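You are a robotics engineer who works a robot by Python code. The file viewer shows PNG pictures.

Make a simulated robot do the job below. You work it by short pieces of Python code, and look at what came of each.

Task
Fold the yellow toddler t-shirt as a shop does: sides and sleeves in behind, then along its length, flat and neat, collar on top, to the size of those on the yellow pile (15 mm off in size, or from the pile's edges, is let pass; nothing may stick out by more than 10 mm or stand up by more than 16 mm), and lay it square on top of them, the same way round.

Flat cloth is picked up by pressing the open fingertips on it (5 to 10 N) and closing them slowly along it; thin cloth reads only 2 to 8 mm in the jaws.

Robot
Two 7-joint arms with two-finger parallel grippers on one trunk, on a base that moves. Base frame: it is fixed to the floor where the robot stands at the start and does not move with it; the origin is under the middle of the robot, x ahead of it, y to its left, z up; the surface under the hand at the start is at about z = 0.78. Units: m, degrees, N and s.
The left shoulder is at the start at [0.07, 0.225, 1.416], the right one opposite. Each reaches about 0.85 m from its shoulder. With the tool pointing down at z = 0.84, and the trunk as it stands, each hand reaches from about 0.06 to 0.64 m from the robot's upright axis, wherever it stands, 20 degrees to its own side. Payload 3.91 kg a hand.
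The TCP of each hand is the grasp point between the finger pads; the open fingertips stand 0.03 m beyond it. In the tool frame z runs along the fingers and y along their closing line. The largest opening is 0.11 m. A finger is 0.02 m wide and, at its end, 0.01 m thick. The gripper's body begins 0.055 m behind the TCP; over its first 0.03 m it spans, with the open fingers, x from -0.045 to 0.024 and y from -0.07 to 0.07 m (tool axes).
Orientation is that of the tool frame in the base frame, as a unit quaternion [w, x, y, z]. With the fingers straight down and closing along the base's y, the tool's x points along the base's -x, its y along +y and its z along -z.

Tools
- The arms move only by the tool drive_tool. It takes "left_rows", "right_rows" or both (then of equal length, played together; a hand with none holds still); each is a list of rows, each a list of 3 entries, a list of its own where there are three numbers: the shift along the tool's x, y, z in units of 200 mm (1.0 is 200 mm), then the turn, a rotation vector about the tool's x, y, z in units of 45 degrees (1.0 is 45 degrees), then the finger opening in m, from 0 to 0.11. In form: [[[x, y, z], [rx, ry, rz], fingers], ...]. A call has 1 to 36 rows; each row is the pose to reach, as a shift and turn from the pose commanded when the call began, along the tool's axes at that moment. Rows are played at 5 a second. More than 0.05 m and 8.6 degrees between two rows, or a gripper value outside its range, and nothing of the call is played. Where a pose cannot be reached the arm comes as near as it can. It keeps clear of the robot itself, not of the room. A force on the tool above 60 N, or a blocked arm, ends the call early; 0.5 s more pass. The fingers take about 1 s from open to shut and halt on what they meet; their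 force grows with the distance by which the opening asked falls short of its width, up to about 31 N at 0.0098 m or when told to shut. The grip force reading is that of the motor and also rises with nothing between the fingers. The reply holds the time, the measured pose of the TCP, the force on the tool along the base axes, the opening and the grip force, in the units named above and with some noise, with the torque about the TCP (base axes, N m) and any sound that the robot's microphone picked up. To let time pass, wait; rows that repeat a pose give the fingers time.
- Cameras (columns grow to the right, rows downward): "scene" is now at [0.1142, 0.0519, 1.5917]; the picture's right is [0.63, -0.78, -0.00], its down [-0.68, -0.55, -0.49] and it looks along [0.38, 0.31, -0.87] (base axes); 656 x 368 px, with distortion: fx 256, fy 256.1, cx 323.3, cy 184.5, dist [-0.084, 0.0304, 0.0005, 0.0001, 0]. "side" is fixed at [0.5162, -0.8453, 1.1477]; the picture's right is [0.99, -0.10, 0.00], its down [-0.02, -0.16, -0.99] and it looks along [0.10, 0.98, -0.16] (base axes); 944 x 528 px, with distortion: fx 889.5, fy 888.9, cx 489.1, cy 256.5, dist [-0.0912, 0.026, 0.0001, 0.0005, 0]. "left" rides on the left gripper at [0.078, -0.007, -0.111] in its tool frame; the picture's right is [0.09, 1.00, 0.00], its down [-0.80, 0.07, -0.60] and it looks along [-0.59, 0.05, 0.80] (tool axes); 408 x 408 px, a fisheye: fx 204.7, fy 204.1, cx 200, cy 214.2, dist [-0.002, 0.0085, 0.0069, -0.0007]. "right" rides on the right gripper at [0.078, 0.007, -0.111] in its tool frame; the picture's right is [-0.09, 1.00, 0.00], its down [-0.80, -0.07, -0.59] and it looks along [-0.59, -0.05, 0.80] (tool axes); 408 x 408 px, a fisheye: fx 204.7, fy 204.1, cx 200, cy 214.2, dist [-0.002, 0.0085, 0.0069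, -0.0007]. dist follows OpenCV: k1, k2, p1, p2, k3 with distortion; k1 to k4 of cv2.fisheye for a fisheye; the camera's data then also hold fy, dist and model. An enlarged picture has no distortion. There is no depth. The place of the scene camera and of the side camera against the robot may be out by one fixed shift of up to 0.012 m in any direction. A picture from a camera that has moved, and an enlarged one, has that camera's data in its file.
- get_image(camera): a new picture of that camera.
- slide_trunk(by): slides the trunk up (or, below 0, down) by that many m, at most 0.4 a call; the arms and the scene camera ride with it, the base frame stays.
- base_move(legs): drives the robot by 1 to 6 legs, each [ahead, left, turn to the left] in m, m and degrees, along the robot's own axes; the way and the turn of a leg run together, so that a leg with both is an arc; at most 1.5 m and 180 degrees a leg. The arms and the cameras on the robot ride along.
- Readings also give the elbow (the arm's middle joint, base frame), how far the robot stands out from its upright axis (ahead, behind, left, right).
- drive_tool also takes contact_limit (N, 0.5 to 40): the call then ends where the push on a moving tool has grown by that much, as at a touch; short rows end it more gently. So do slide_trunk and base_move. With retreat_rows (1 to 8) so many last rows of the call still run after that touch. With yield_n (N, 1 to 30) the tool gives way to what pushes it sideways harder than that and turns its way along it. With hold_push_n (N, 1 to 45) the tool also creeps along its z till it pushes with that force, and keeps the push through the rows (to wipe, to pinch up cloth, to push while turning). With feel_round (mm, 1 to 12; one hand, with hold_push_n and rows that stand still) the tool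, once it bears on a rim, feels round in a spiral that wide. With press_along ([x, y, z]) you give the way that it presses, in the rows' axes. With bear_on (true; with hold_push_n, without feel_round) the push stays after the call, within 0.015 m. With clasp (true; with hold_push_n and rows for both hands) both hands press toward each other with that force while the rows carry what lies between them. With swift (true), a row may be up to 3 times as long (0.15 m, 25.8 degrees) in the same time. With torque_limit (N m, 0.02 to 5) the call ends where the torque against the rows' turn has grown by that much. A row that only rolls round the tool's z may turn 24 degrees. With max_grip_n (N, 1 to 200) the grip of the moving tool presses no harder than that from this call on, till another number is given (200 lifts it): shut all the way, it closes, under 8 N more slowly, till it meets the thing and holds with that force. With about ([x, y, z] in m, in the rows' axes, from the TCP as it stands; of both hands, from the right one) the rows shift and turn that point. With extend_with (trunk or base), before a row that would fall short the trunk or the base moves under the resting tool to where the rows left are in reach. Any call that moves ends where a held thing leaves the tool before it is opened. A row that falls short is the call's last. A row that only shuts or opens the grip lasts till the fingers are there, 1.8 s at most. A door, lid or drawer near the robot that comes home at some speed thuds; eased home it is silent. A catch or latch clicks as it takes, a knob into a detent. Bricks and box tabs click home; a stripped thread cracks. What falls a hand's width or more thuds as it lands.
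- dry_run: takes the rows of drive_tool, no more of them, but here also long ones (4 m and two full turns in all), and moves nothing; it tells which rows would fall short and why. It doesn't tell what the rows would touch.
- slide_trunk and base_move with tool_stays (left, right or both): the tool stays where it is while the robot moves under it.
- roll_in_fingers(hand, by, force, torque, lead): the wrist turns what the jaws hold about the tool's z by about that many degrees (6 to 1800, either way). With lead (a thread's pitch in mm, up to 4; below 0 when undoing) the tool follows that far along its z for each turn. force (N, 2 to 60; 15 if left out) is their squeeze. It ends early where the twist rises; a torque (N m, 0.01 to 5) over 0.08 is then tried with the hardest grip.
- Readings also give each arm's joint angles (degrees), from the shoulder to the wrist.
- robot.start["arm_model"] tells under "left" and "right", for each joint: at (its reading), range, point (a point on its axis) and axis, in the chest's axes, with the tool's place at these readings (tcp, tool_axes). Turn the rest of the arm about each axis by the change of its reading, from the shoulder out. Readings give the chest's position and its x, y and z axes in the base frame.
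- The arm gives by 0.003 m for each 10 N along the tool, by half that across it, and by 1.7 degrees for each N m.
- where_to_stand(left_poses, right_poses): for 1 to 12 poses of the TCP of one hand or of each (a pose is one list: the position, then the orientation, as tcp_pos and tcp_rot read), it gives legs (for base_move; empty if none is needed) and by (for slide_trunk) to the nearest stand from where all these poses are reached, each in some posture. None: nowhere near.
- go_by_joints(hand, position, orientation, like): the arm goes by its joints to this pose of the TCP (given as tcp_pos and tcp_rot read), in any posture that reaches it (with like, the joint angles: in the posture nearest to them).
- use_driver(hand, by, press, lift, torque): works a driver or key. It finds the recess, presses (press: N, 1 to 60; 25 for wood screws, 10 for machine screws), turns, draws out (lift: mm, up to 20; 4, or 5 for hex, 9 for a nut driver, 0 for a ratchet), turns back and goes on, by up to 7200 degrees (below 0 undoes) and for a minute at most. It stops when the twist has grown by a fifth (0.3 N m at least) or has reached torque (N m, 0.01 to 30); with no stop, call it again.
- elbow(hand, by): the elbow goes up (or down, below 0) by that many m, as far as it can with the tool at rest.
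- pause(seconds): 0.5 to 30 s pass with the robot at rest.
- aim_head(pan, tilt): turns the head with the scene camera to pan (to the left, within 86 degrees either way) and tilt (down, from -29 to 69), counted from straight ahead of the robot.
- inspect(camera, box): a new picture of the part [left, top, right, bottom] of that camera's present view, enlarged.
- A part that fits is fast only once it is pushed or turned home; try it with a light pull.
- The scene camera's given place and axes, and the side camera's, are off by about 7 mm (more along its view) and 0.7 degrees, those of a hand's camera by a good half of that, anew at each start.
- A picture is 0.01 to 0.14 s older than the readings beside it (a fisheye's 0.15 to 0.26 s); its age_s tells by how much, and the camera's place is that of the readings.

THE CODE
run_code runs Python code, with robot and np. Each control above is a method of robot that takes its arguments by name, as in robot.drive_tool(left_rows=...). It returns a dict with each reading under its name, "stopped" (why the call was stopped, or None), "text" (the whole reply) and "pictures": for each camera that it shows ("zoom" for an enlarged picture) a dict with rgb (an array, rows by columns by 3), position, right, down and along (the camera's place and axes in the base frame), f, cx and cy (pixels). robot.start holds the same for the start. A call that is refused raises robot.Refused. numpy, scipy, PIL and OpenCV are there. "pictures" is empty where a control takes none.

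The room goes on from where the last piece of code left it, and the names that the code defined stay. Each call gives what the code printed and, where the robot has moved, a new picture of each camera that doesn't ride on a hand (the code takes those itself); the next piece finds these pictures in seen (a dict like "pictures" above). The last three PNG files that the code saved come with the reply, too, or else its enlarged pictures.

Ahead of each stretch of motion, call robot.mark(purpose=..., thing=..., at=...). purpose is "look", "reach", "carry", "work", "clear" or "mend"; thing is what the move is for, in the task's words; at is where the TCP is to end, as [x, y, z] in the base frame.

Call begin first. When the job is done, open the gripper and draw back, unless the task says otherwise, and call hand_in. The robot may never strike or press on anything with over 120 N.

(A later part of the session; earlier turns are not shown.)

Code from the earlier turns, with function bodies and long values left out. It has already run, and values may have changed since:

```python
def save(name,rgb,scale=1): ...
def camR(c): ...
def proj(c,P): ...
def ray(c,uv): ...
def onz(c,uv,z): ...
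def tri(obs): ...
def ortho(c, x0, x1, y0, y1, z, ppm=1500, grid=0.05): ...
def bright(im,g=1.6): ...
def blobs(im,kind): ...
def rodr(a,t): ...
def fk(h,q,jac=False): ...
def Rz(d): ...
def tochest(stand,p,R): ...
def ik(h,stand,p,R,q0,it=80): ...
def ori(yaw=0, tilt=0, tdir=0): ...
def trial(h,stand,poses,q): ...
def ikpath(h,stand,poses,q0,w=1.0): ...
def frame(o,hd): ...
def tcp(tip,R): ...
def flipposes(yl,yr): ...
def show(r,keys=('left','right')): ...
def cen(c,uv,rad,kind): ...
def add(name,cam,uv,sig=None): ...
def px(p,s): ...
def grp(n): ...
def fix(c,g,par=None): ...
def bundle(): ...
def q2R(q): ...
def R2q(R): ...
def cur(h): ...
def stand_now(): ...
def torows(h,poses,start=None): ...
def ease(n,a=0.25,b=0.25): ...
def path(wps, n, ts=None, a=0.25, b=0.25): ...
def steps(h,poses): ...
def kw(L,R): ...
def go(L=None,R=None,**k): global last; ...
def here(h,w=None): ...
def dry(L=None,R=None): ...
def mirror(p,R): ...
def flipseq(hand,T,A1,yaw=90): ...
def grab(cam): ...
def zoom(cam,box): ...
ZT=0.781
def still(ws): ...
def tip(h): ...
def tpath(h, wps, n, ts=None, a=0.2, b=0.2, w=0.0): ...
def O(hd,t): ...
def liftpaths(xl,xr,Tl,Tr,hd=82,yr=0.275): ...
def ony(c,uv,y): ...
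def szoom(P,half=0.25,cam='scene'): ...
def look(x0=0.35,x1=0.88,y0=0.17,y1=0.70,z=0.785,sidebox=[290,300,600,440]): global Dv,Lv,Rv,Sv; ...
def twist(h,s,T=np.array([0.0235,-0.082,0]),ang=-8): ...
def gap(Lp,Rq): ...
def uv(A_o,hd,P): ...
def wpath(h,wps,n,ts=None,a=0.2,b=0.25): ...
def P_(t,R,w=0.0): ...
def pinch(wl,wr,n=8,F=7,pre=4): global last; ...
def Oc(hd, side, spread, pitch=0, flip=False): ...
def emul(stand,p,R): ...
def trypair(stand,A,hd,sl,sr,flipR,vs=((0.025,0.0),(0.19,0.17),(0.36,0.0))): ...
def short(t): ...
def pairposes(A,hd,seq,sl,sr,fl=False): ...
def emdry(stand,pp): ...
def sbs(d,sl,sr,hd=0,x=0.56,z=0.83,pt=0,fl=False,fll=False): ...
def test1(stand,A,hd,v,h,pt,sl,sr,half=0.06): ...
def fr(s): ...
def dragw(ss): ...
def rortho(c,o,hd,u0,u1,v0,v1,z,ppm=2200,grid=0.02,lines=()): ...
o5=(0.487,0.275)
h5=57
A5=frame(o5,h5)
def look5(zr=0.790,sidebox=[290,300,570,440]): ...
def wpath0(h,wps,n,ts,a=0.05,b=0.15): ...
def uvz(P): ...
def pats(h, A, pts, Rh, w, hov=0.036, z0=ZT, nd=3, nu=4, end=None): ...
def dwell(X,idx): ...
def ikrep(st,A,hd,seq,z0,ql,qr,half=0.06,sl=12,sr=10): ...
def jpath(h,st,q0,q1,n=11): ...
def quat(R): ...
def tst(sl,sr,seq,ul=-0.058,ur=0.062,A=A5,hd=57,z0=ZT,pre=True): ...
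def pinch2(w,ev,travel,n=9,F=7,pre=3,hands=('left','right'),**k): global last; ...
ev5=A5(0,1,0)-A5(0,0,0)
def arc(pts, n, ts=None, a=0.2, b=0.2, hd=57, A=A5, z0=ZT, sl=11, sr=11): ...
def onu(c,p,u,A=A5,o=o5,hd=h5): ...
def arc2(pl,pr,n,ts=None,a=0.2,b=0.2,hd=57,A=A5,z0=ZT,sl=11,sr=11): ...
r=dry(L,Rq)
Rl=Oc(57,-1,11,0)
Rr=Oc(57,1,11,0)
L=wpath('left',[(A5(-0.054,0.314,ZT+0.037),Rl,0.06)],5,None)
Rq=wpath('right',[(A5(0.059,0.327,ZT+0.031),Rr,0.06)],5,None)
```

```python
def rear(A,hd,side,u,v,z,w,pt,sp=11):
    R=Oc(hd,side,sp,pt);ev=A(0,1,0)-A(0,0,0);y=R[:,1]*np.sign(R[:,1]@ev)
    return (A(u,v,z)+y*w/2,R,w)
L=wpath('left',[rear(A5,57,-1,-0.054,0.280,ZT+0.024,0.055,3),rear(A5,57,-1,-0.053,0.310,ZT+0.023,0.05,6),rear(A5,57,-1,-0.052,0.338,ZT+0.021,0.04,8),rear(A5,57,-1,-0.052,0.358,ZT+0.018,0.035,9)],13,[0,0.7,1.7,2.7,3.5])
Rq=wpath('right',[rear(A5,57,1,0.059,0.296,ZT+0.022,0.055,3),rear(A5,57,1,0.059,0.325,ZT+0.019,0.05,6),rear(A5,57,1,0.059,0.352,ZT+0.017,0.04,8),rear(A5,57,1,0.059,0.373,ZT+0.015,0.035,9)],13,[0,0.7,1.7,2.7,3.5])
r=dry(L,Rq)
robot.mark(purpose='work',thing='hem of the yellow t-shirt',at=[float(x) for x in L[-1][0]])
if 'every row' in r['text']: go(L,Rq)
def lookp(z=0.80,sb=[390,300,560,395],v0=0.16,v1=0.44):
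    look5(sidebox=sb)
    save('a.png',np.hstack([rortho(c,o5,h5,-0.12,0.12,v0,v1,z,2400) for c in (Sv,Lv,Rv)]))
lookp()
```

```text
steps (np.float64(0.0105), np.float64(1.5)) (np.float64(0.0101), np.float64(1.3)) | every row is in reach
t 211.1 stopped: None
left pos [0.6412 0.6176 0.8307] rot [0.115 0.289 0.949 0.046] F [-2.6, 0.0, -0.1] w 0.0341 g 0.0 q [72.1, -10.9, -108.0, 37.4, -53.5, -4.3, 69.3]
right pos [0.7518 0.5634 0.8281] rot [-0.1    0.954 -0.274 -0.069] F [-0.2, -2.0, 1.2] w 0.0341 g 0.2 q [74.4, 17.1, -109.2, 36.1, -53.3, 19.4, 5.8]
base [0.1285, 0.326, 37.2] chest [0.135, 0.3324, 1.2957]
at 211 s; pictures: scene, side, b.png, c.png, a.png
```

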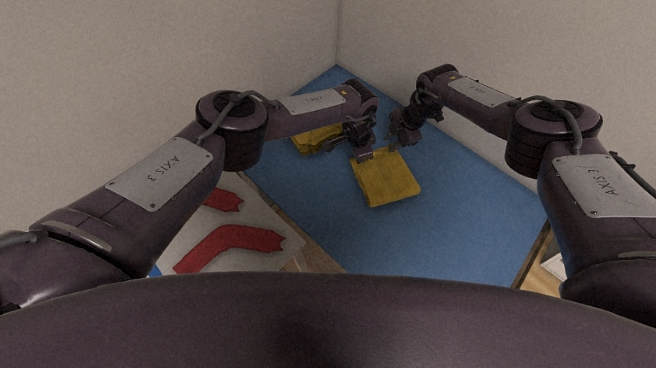

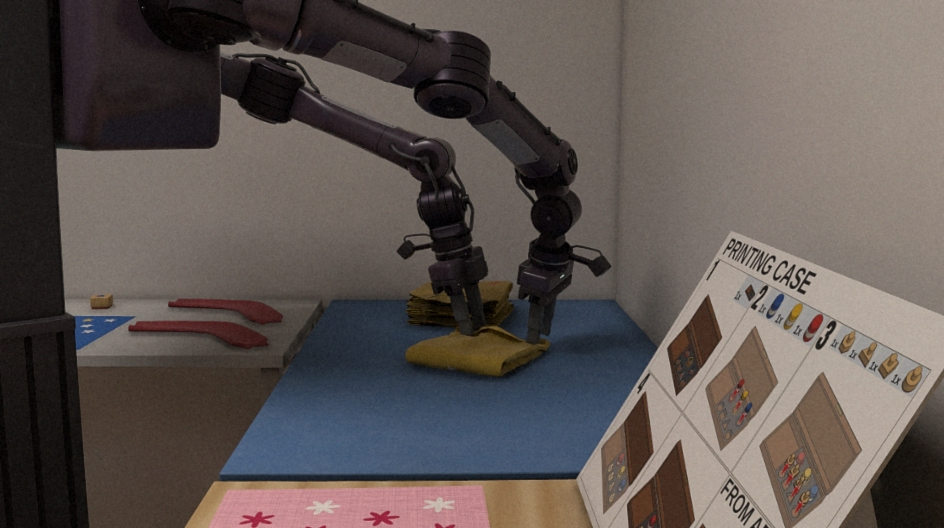

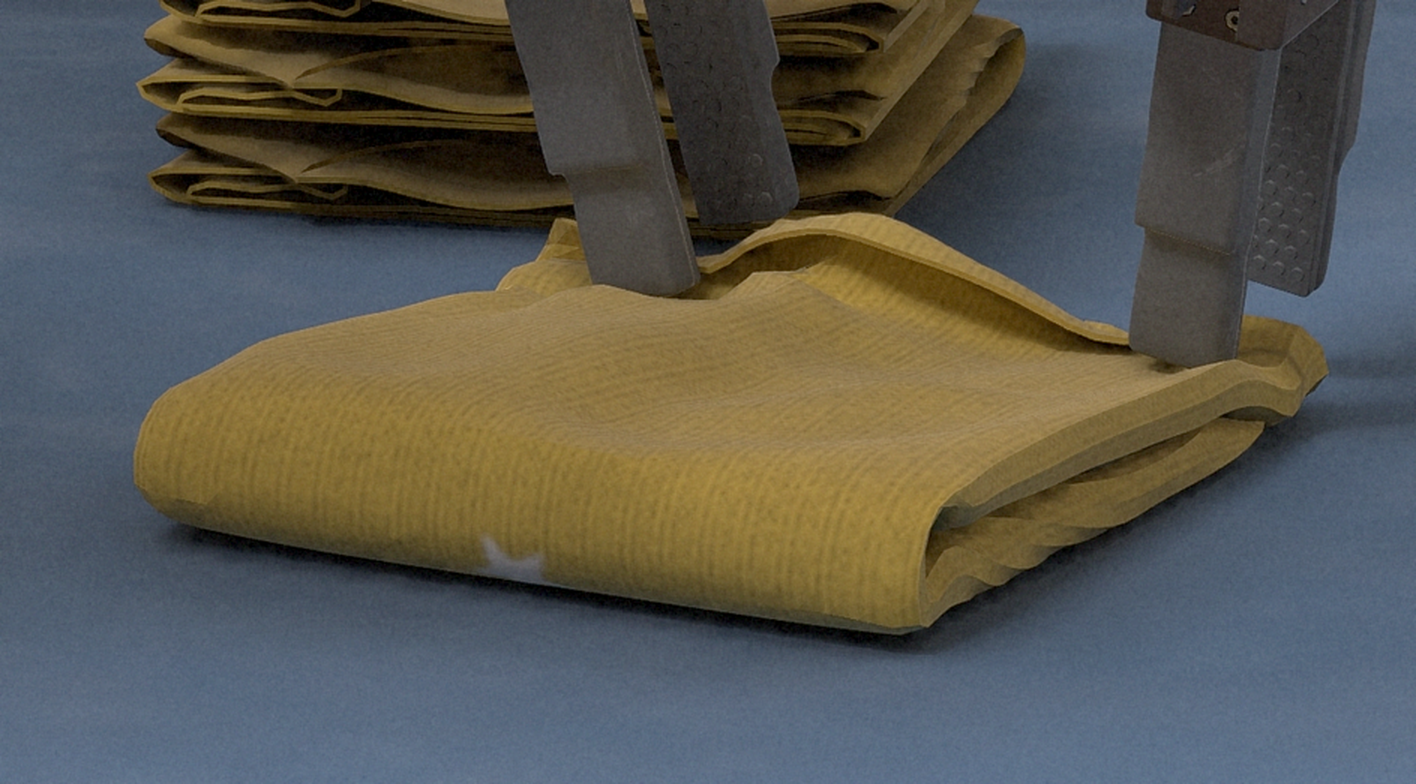

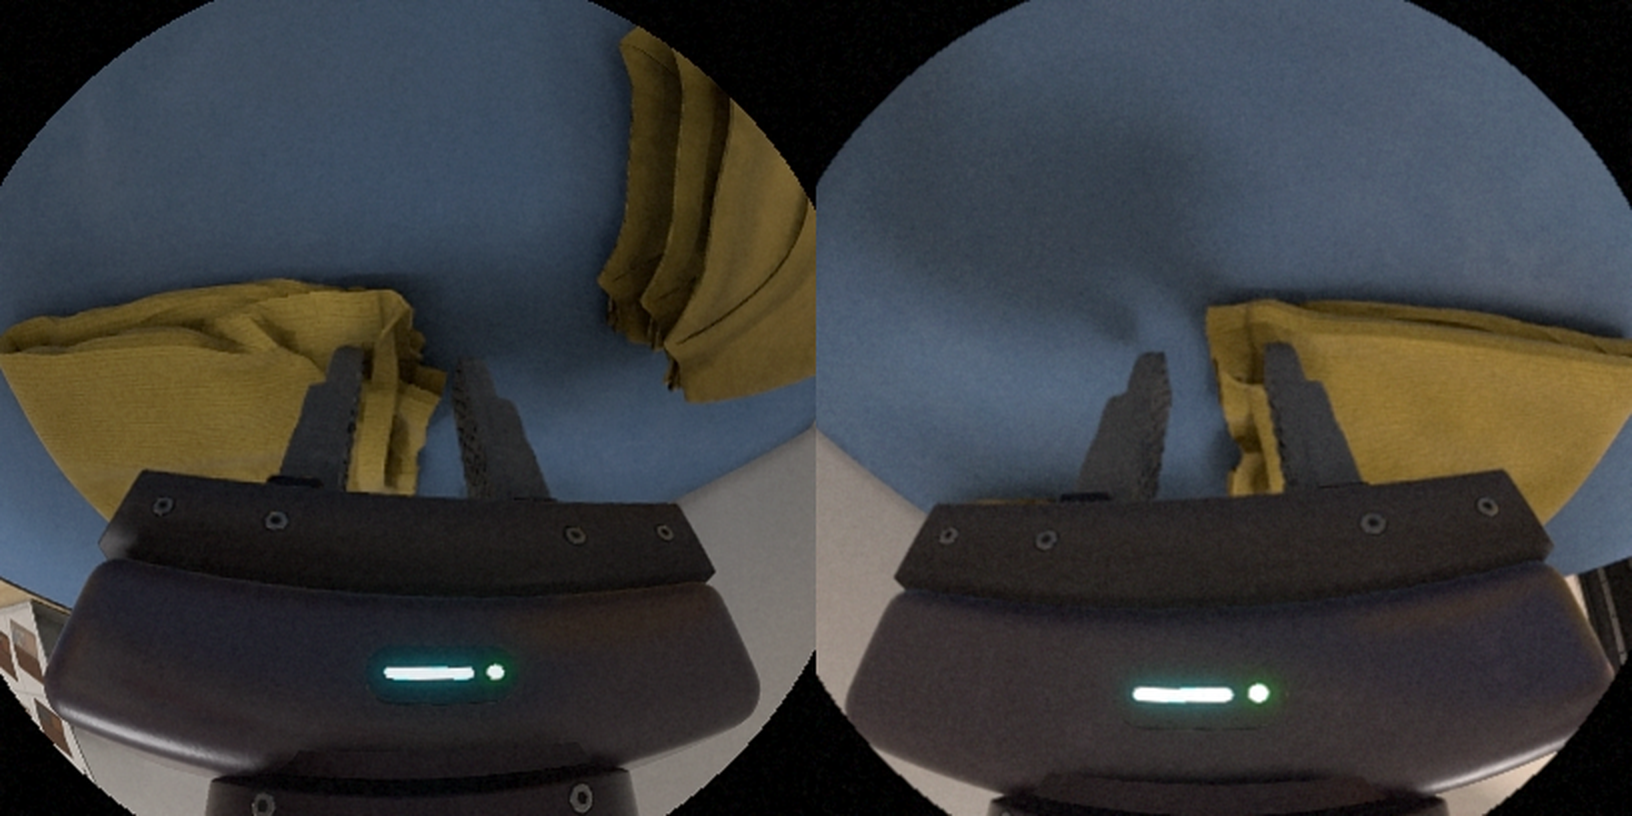

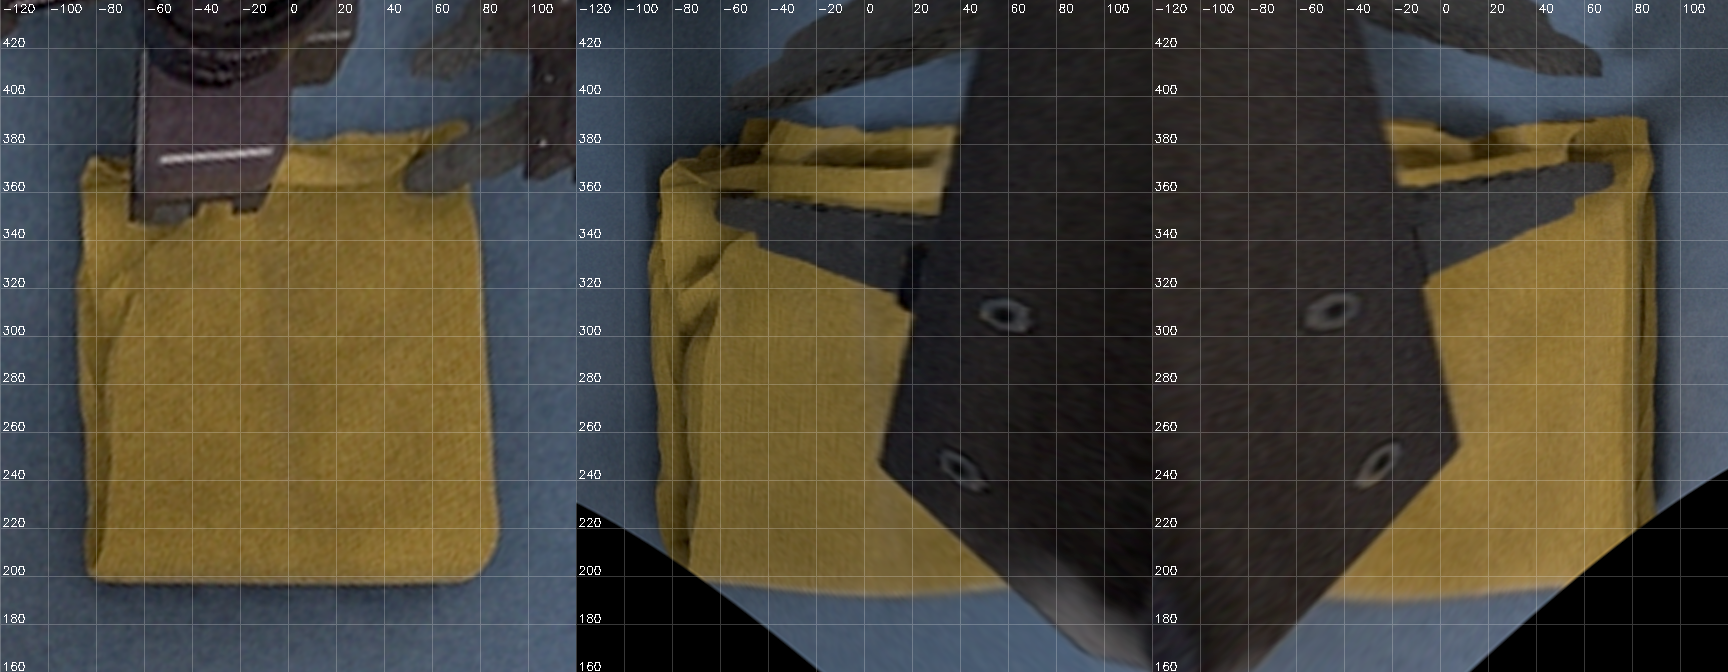

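```python
last=robot.slide_trunk(by=-0.07,tool_stays='both');show(last)
print(uvz(tip('left')),uvz(tip('right')))
L=wpath('left',[rear(A5,57,-1,-0.050,0.372,ZT+0.016,0.030,9),rear(A5,57,-1,-0.050,0.386,ZT+0.014,0.030,8),rear(A5,57,-1,-0.050,0.384,ZT+0.035,0.036,6),rear(A5,57,-1,-0.050,0.346,ZT+0.045,0.048,0)],12,[0,1,2,3,4.6])
Rq=wpath('right',[rear(A5,57,1,0.058,0.385,ZT+0.012,0.030,9),rear(A5,57,1,0.058,0.397,ZT+0.010,0.030,8),rear(A5,57,1,0.060,0.394,ZT+0.032,0.036,6),rear(A5,57,1,0.062,0.352,ZT+0.042,0.048,0)],12,[0,1,2,3,4.6])
r=dry(L,Rq)
if 'every row' in r['text']: go(L,Rq)
lookp()
```

```text
t 212.9 stopped: None
left pos [0.641  0.6177 0.831 ] rot [0.115 0.289 0.949 0.046] F [-1.8, 1.8, 0.6] w 0.0341 g 0.1 q [80.4, -5.7, -104.9, 50.3, -60.0, -4.7, 75.7]
right pos [0.7502 0.5629 0.8288] rot [-0.1    0.954 -0.274 -0.069] F [0.2, -1.5, -1.7] w 0.0341 g 0.0 q [82.5, 24.6, -107.2, 50.7, -58.9, 16.4, 10.2]
base [0.1285, 0.326, 37.2] chest [0.1346, 0.3322, 1.2271]
[-0.0517  0.3758  0.0209] [0.0583 0.3893 0.0187]
steps (np.float64(0.0126), np.float64(1.7)) (np.float64(0.0132), np.float64(1.7)) | every row is in reach
t 215.7 stopped: None
left pos [0.6418 0.615  0.8548] rot [ 0.093  0.285  0.954 -0.025] F [-0.9, 0.2, 0.4] w 0.048 g 0.0 q [81.7, -8.2, -101.2, 41.9, -66.3, 5.0, 71.1]
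right pos [0.7494 0.5539 0.8527] rot [-0.032  0.954 -0.284 -0.09 ] F [0.2, -1.6, 0.1] w 0.048 g 0.1 q [85.5, 17.0, -111.6, 39.2, -69.6, 25.3, 6.7]
base [0.1285, 0.326, 37.2] chest [0.1348, 0.3322, 1.227]
at 216 s; pictures: scene, side, b.png, c.png, a.png
```

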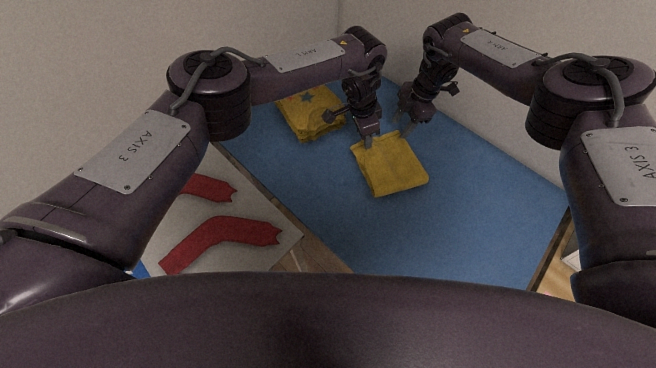

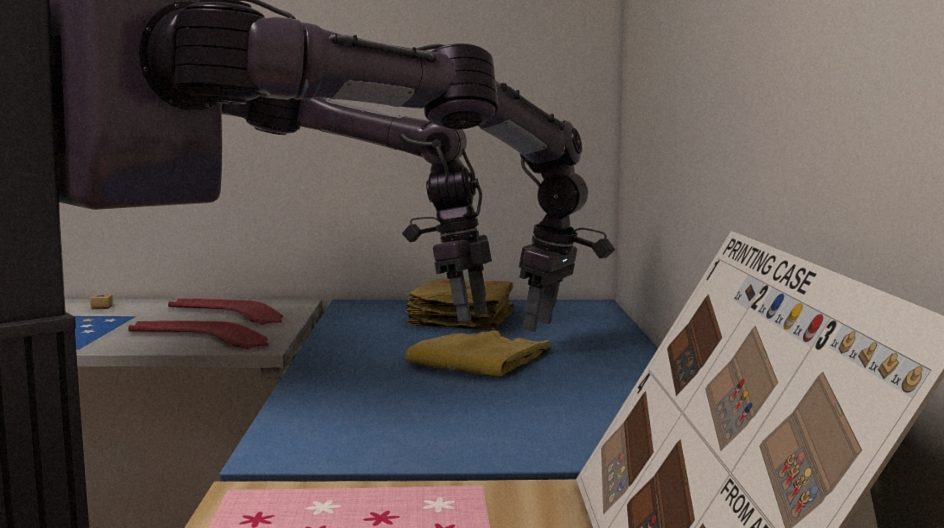

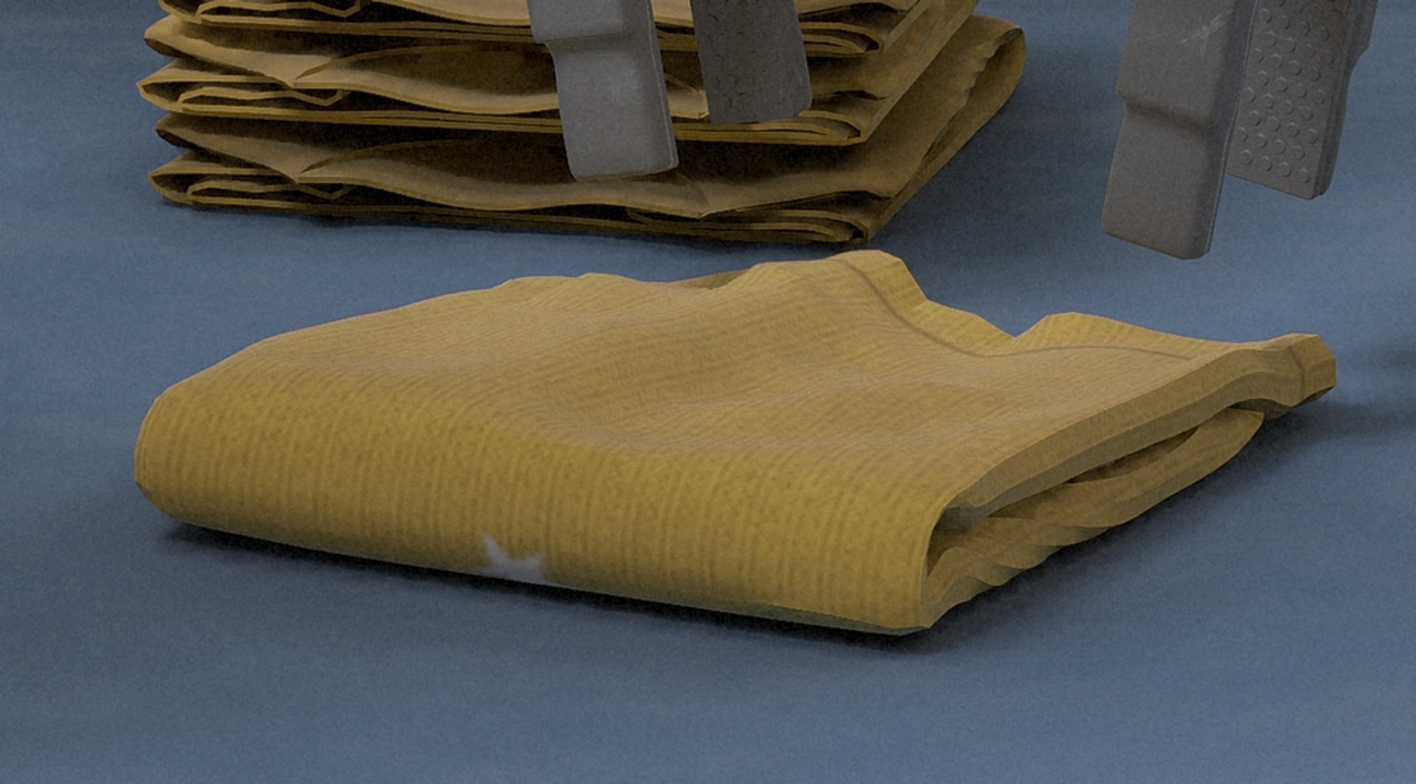

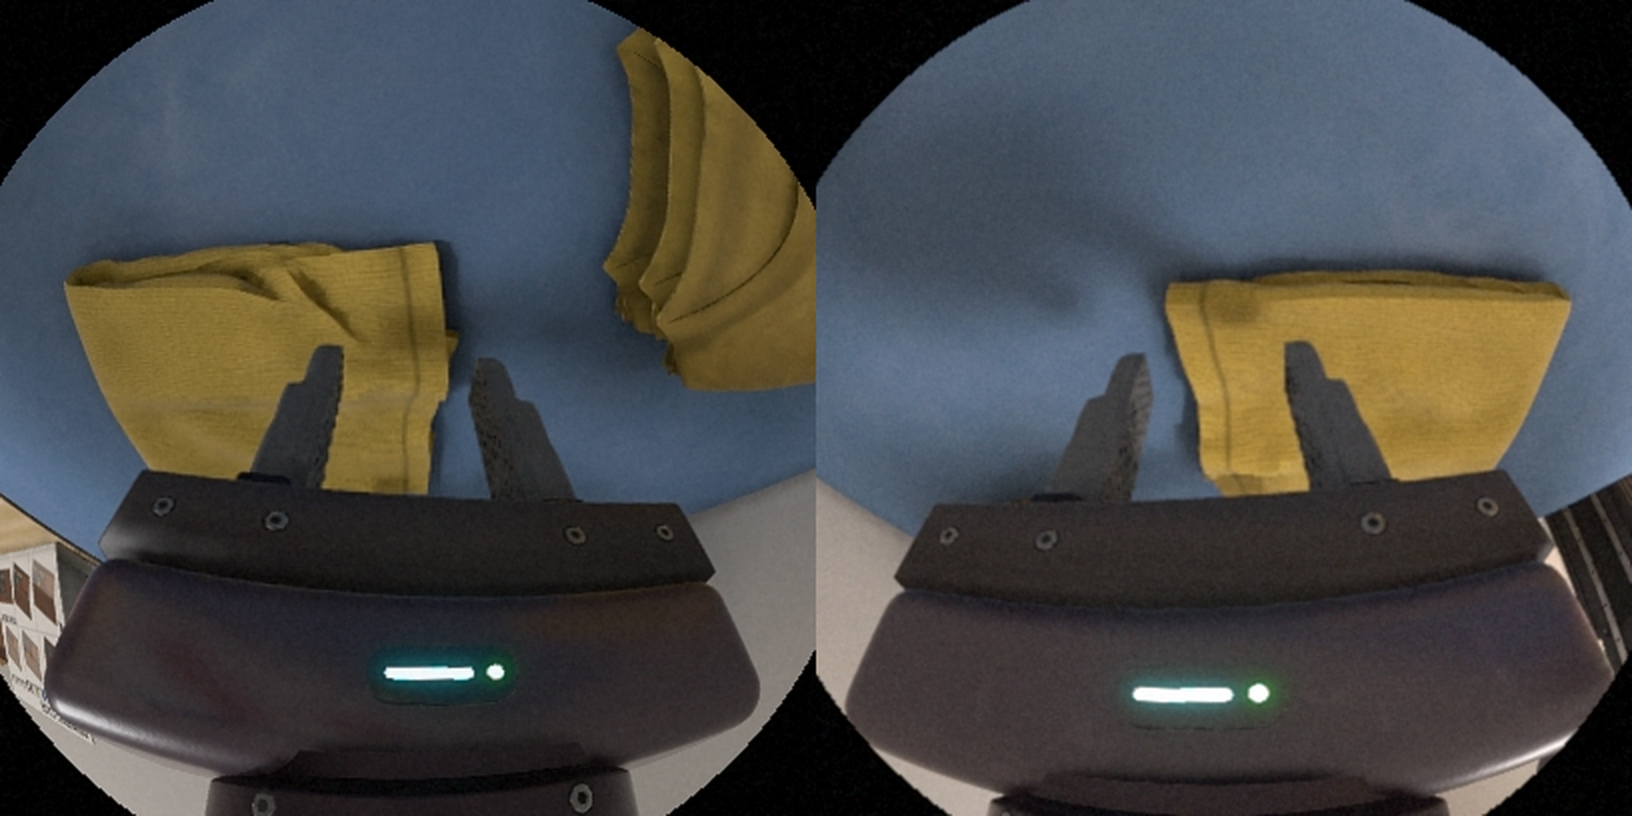

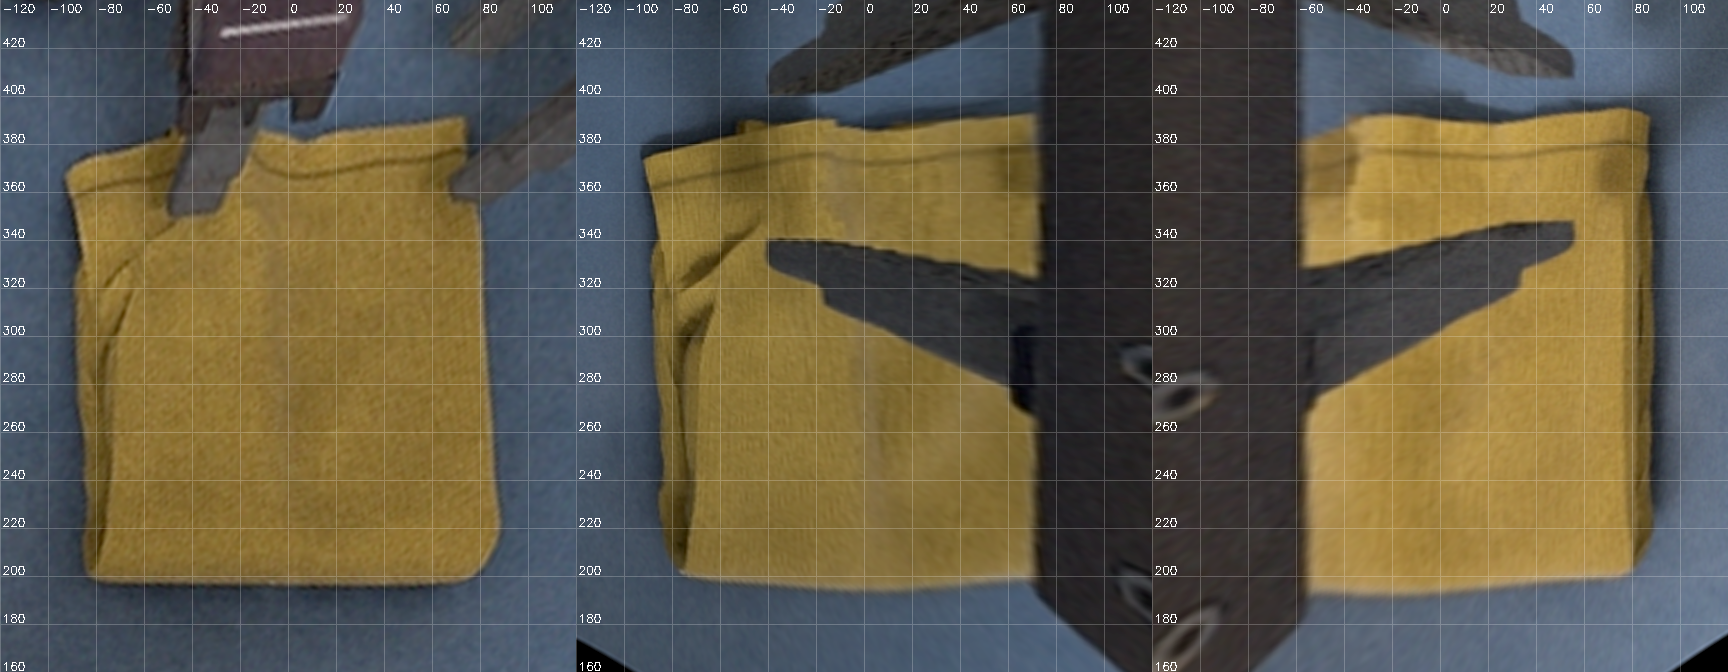

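```python
L=wpath('left',[rear(A5,57,-1,-0.066,0.349,ZT+0.028,0.040,0),rear(A5,57,-1,-0.066,0.349,ZT+0.0095,0.040,0)],6,[0,1,2])
Rq=wpath('right',[rear(A5,57,1,0.064,0.357,ZT+0.026,0.040,0),rear(A5,57,1,0.064,0.357,ZT+0.0065,0.040,0)],6,[0,1,2])
r=dry(L,Rq)
robot.mark(purpose='mend',thing='hem of the yellow t-shirt',at=[float(x) for x in L[-1][0]])
if 'every row' in r['text']: go(L,Rq)
print(uvz(tip('left')),uvz(tip('right')))
lookp(0.792,[430,305,570,385],0.28,0.44)
```

```text
steps (np.float64(0.01), np.float64(0.2)) (np.float64(0.0078), np.float64(0.2)) | every row is in reach
t 217.2 stopped: None
left pos [0.6278 0.6236 0.8209] rot [ 0.091  0.282  0.955 -0.028] F [-0.8, 0.0, 0.6] w 0.0401 g 0.1 q [78.1, -6.2, -102.1, 42.6, -63.6, 3.5, 70.0]
right pos [0.7511 0.5536 0.8185] rot [-0.027  0.953 -0.285 -0.095] F [0.1, -1.2, 4.6] w 0.0398 g 0.1 q [81.1, 11.4, -115.8, 28.7, -67.1, 30.3, 4.2]
base [0.1285, 0.326, 37.2] chest [0.1338, 0.3324, 1.2271]
[-0.0661  0.369   0.0104] [0.0639 0.3774 0.0081]
at 217 s; pictures: scene, side, b.png, c.png, a.png
```

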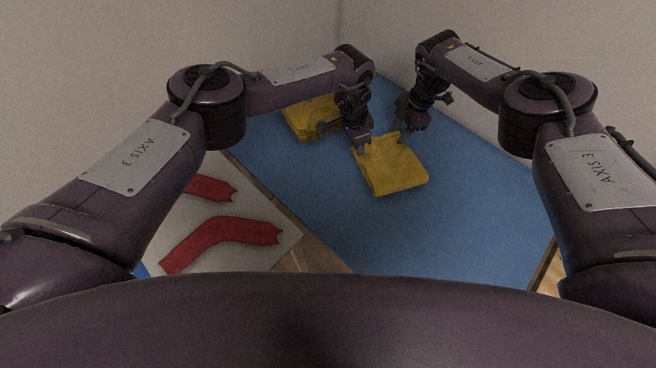

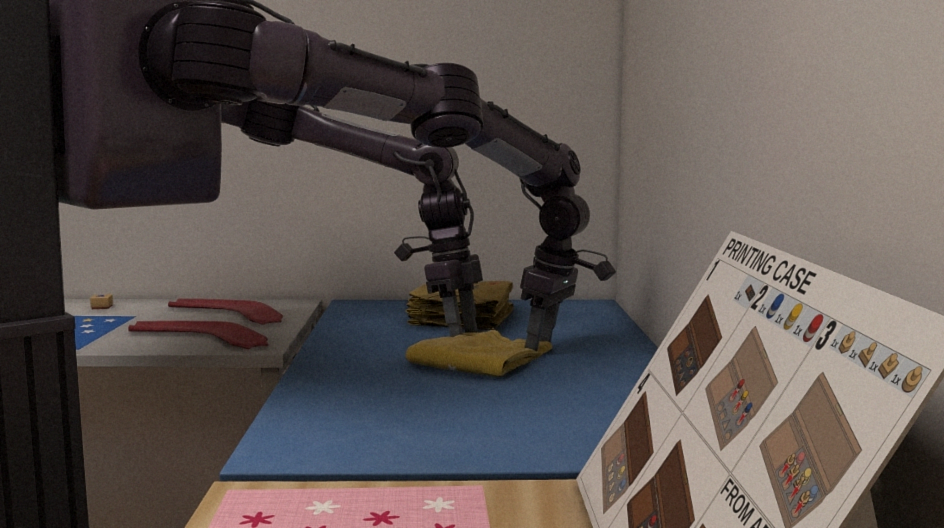

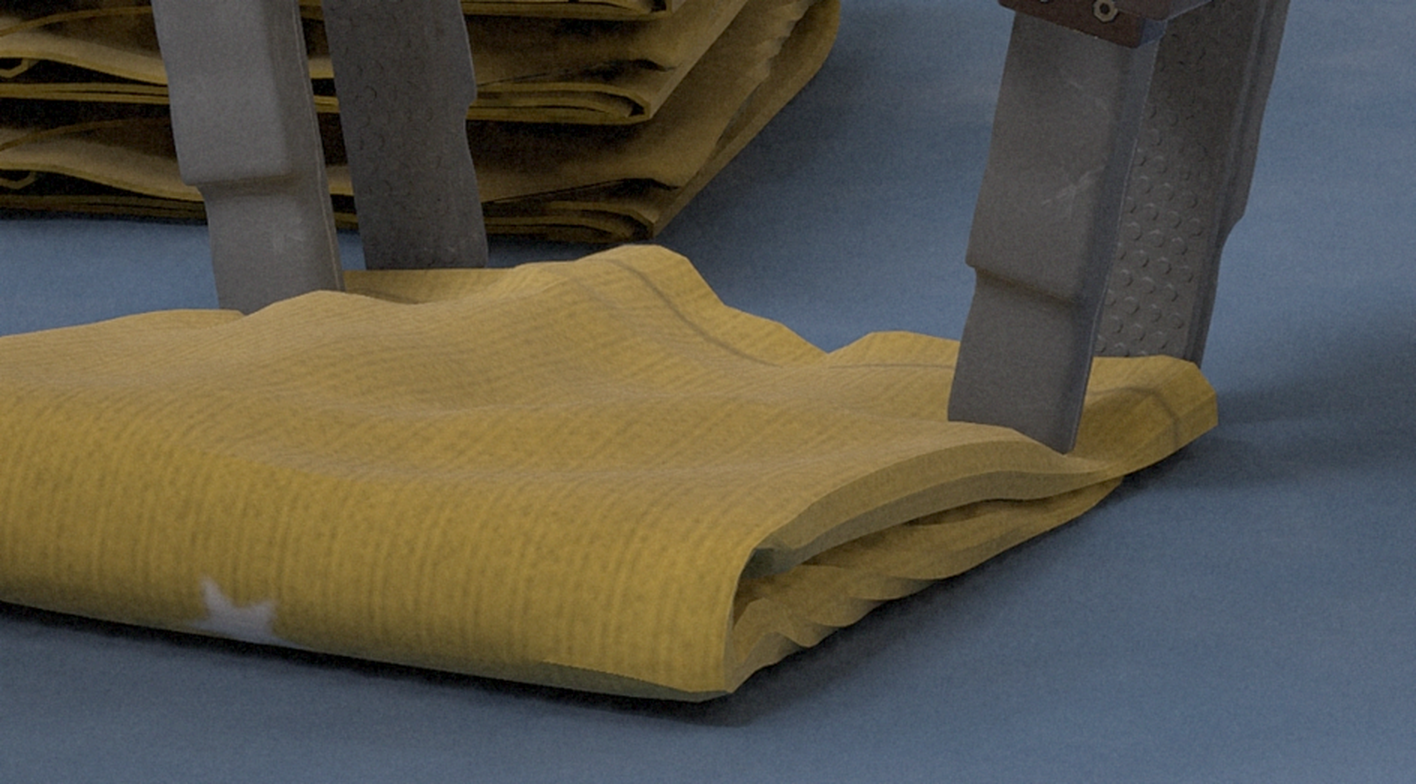

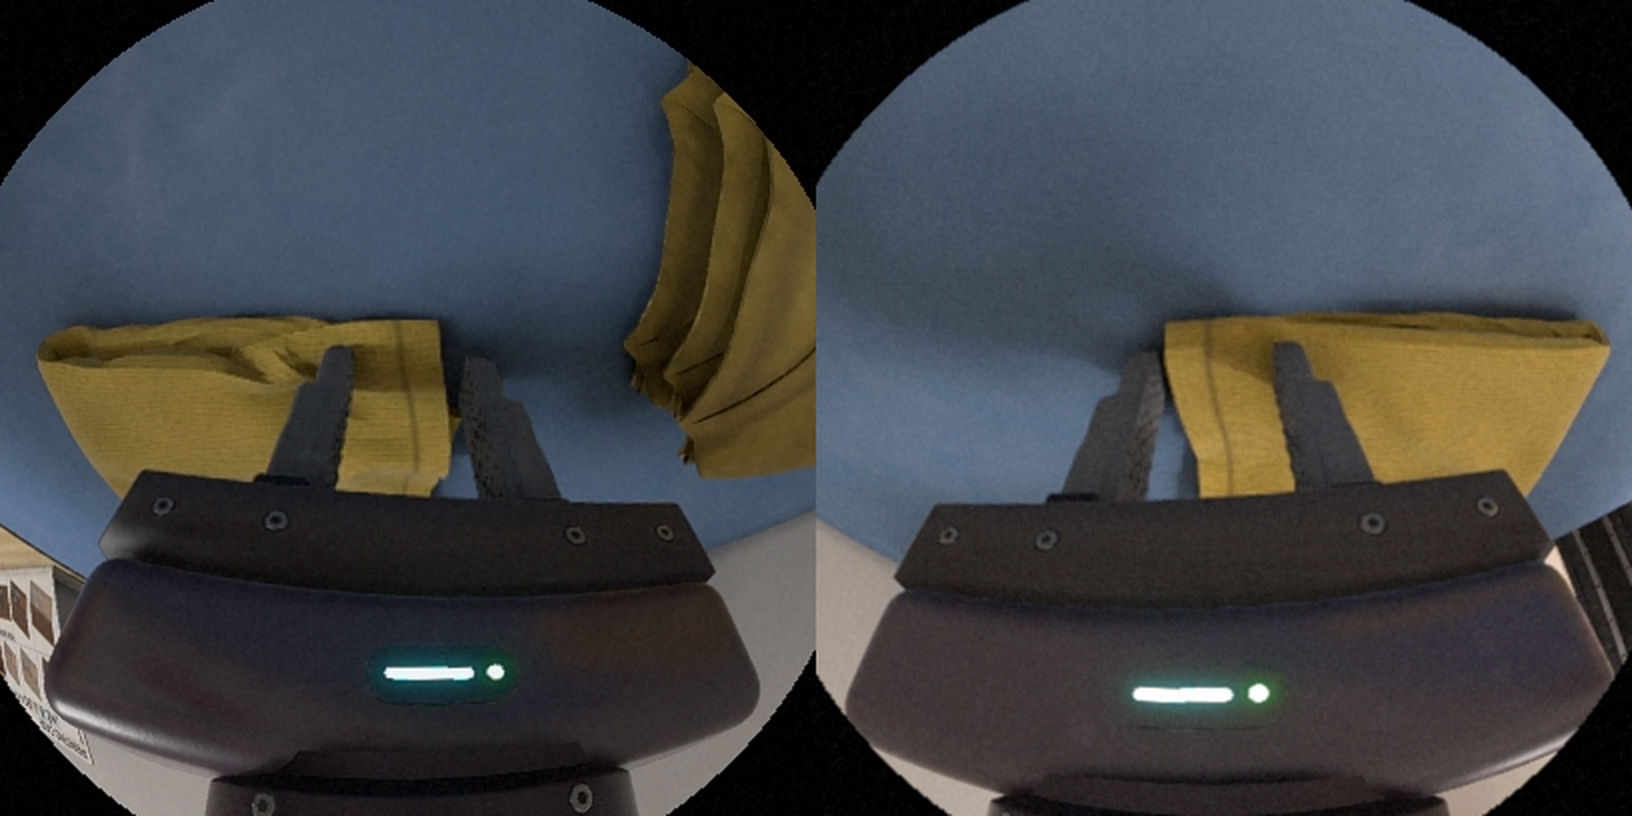

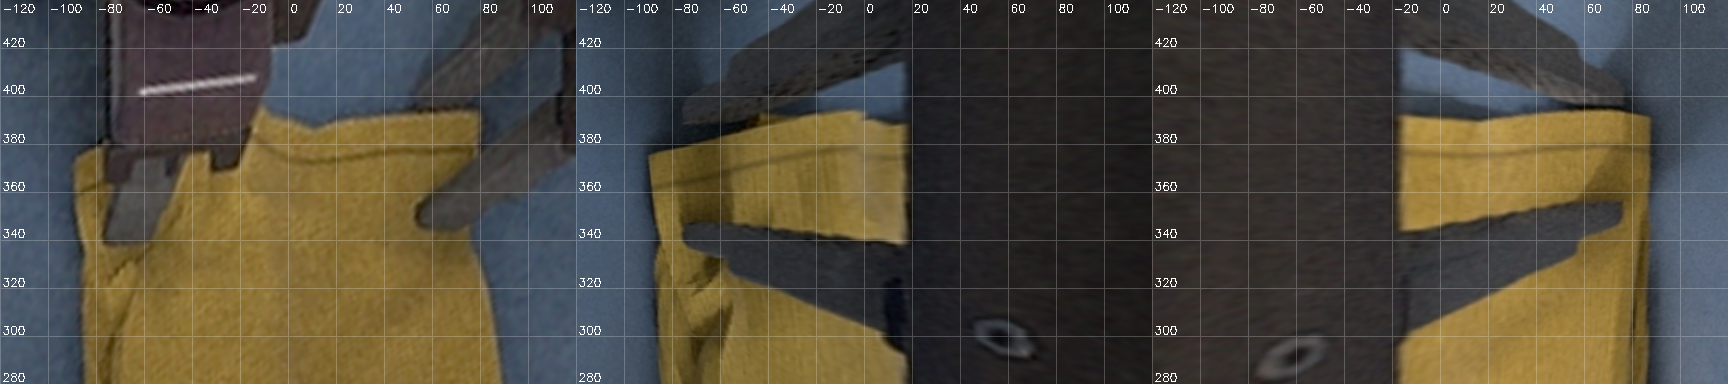

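```python
def closerows(h,w0,d,dz=0.0,n=9,travel=0.016):
    p,R=cur(h)[:2];out=[]
    for ww in list(np.linspace(w0,0,n+1)[1:])+[0,0]:
        out.append((p+d*min((w0-ww)/2,travel)+[0,0,dz],R,float(ww)))
    return out
L=closerows('left',0.04,-ev5,-0.0025);Rq=closerows('right',0.04,-ev5,-0.001)
r=dry(L,Rq)
if 'every row' in r['text']: go(L,Rq)
print(uvz(tip('left')),uvz(tip('right')))
lookp(0.792,[430,305,570,385],0.28,0.44)
```

```text
steps (np.float64(0.0033), 0) (np.float64(0.0024), 0) | every row is in reach
t 220.6 stopped: None
left pos [0.619  0.6104 0.8177] rot [ 0.089  0.282  0.955 -0.026] F [-0.7, 0.2, 0.8] w 0.0026 g 31.0 q [77.6, -4.7, -101.2, 47.5, -63.8, 0.7, 72.6]
right pos [0.7427 0.5398 0.818 ] rot [-0.028  0.955 -0.281 -0.094] F [1.7, 0.1, 4.8] w 0.0038 g 31.6 q [81.7, 18.3, -110.9, 39.7, -67.1, 23.6, 5.9]
base [0.1285, 0.326, 37.2] chest [0.1339, 0.3322, 1.227]
[-0.0664  0.3532  0.0072] [0.0644 0.3613 0.0076]
at 221 s; pictures: scene, side, b.png, c.png, a.png
```

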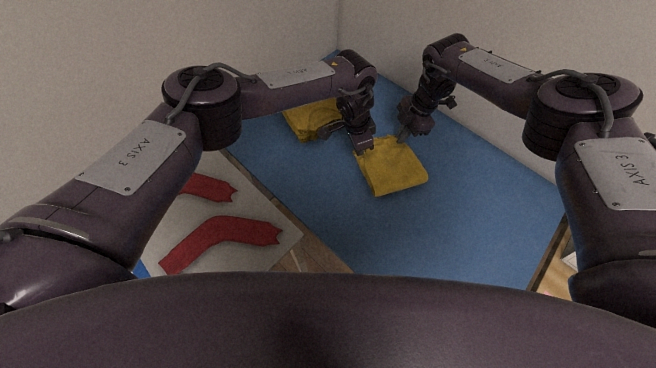

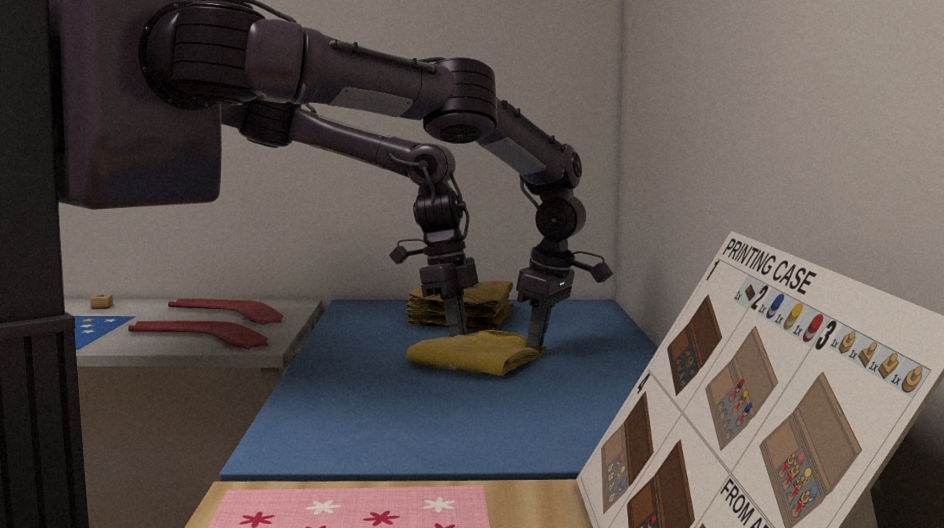

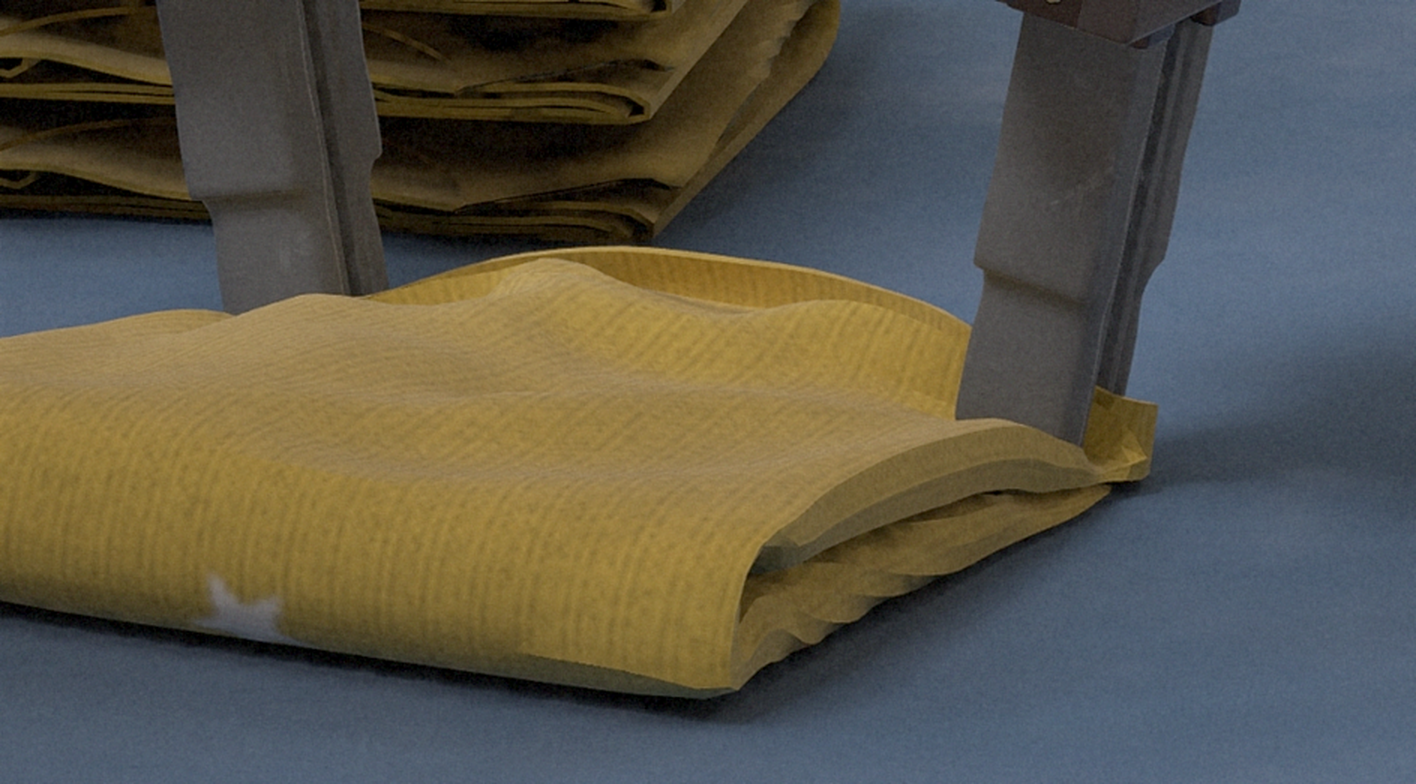

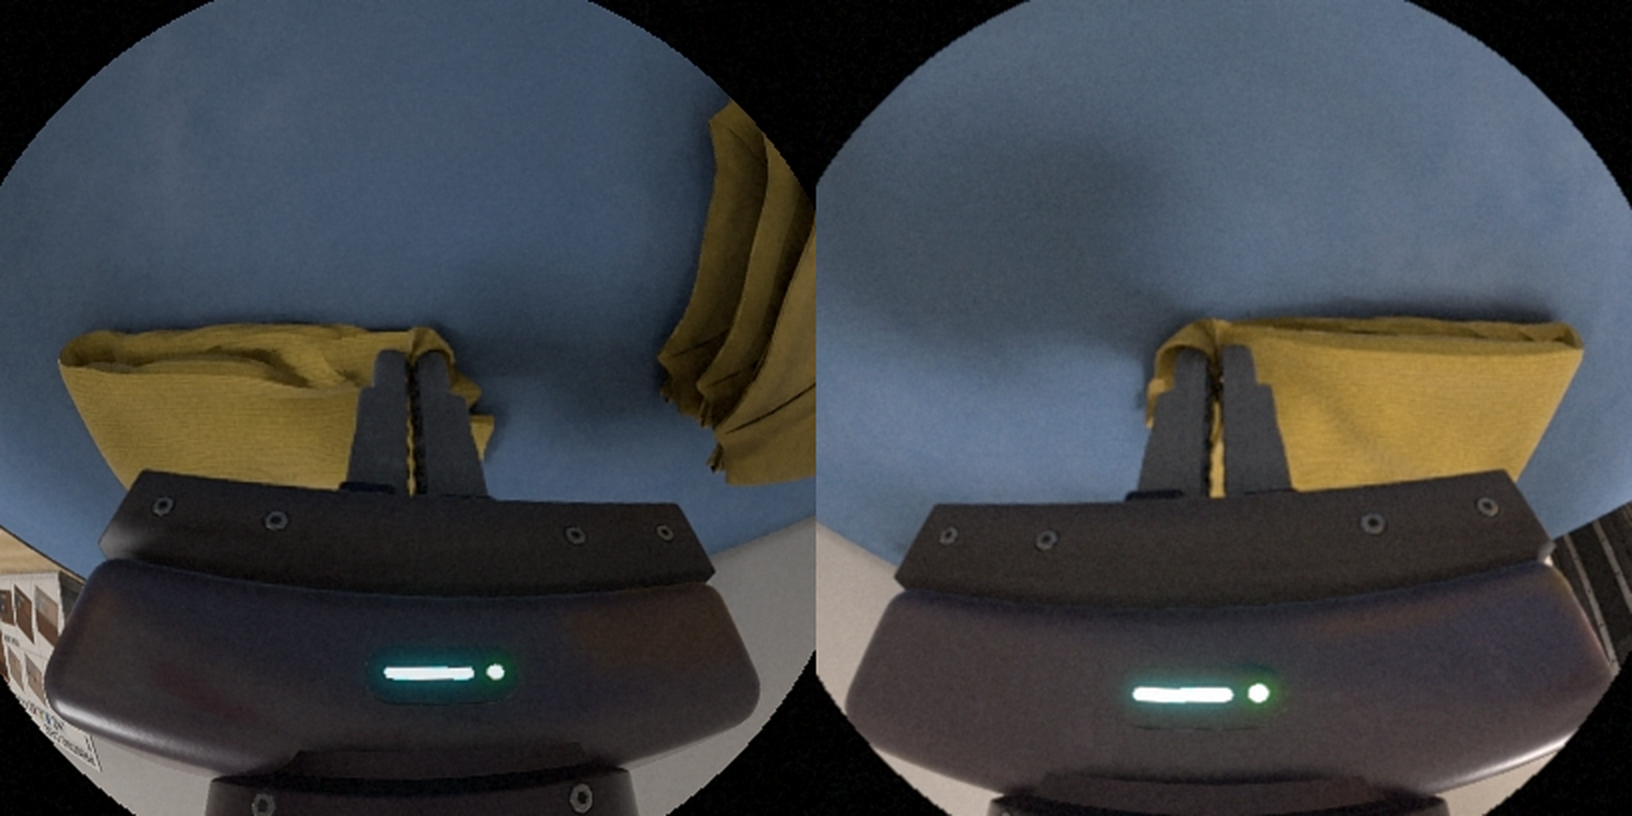

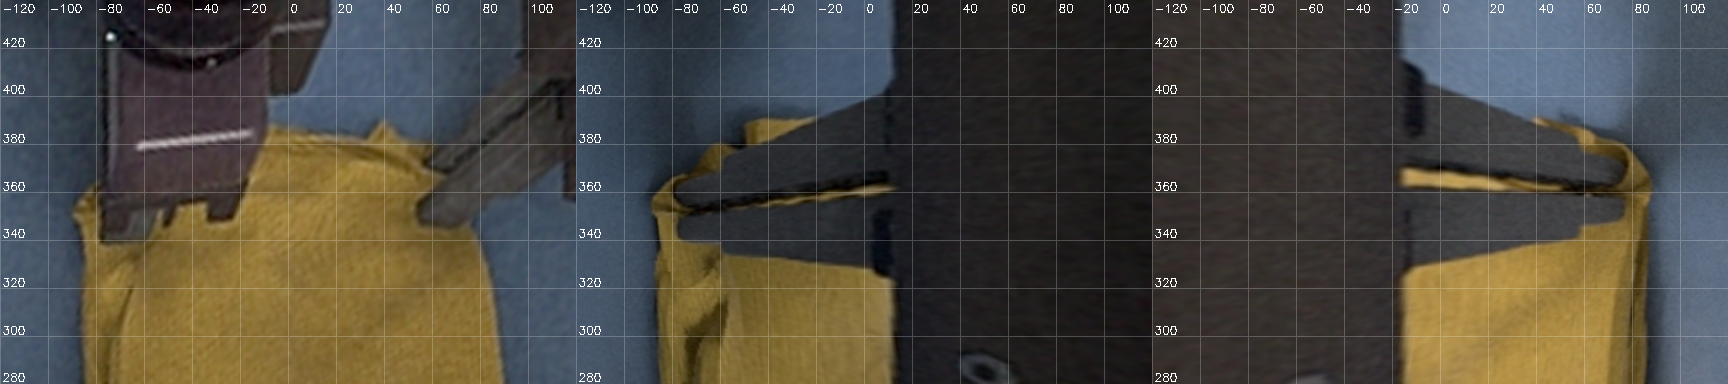

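```python
L,Rq=arc2([(-0.065,0.347,0.040,2),(-0.064,0.331,0.068,4),(-0.063,0.312,0.085,5)],
          [(0.065,0.354,0.042,2),(0.0655,0.336,0.071,4),(0.066,0.316,0.088,5)],9,[0,1,2,2.8],a=0.2,b=0.2)
r=dry(L,Rq)
if 'every row' in r['text']: go(L,Rq)
lookp(0.792,[380,280,570,390],0.16,0.42)
```

```text
steps (np.float64(0.012), np.float64(0.7)) (np.float64(0.0128), np.float64(0.7)) | every row is in reach
t 228.2 stopped: None
left pos [0.5974 0.5722 0.8955] rot [0.106 0.288 0.952 0.01 ] F [0.4, 0.5, 0.0] w 0.0026 g 30.9 q [84.7, 1.5, -96.4, 70.6, -70.4, -7.3, 87.2]
right pos [0.7178 0.4985 0.8961] rot [-0.063  0.955 -0.279 -0.08 ] F [1.7, -1.0, -0.4] w 0.0036 g 30.9 q [89.1, 40.0, -101.9, 74.4, -70.6, 11.7, 15.7]
base [0.1285, 0.326, 37.2] chest [0.1346, 0.3318, 1.2268]
at 228 s; pictures: scene, side, b.png, c.png, a.png
```

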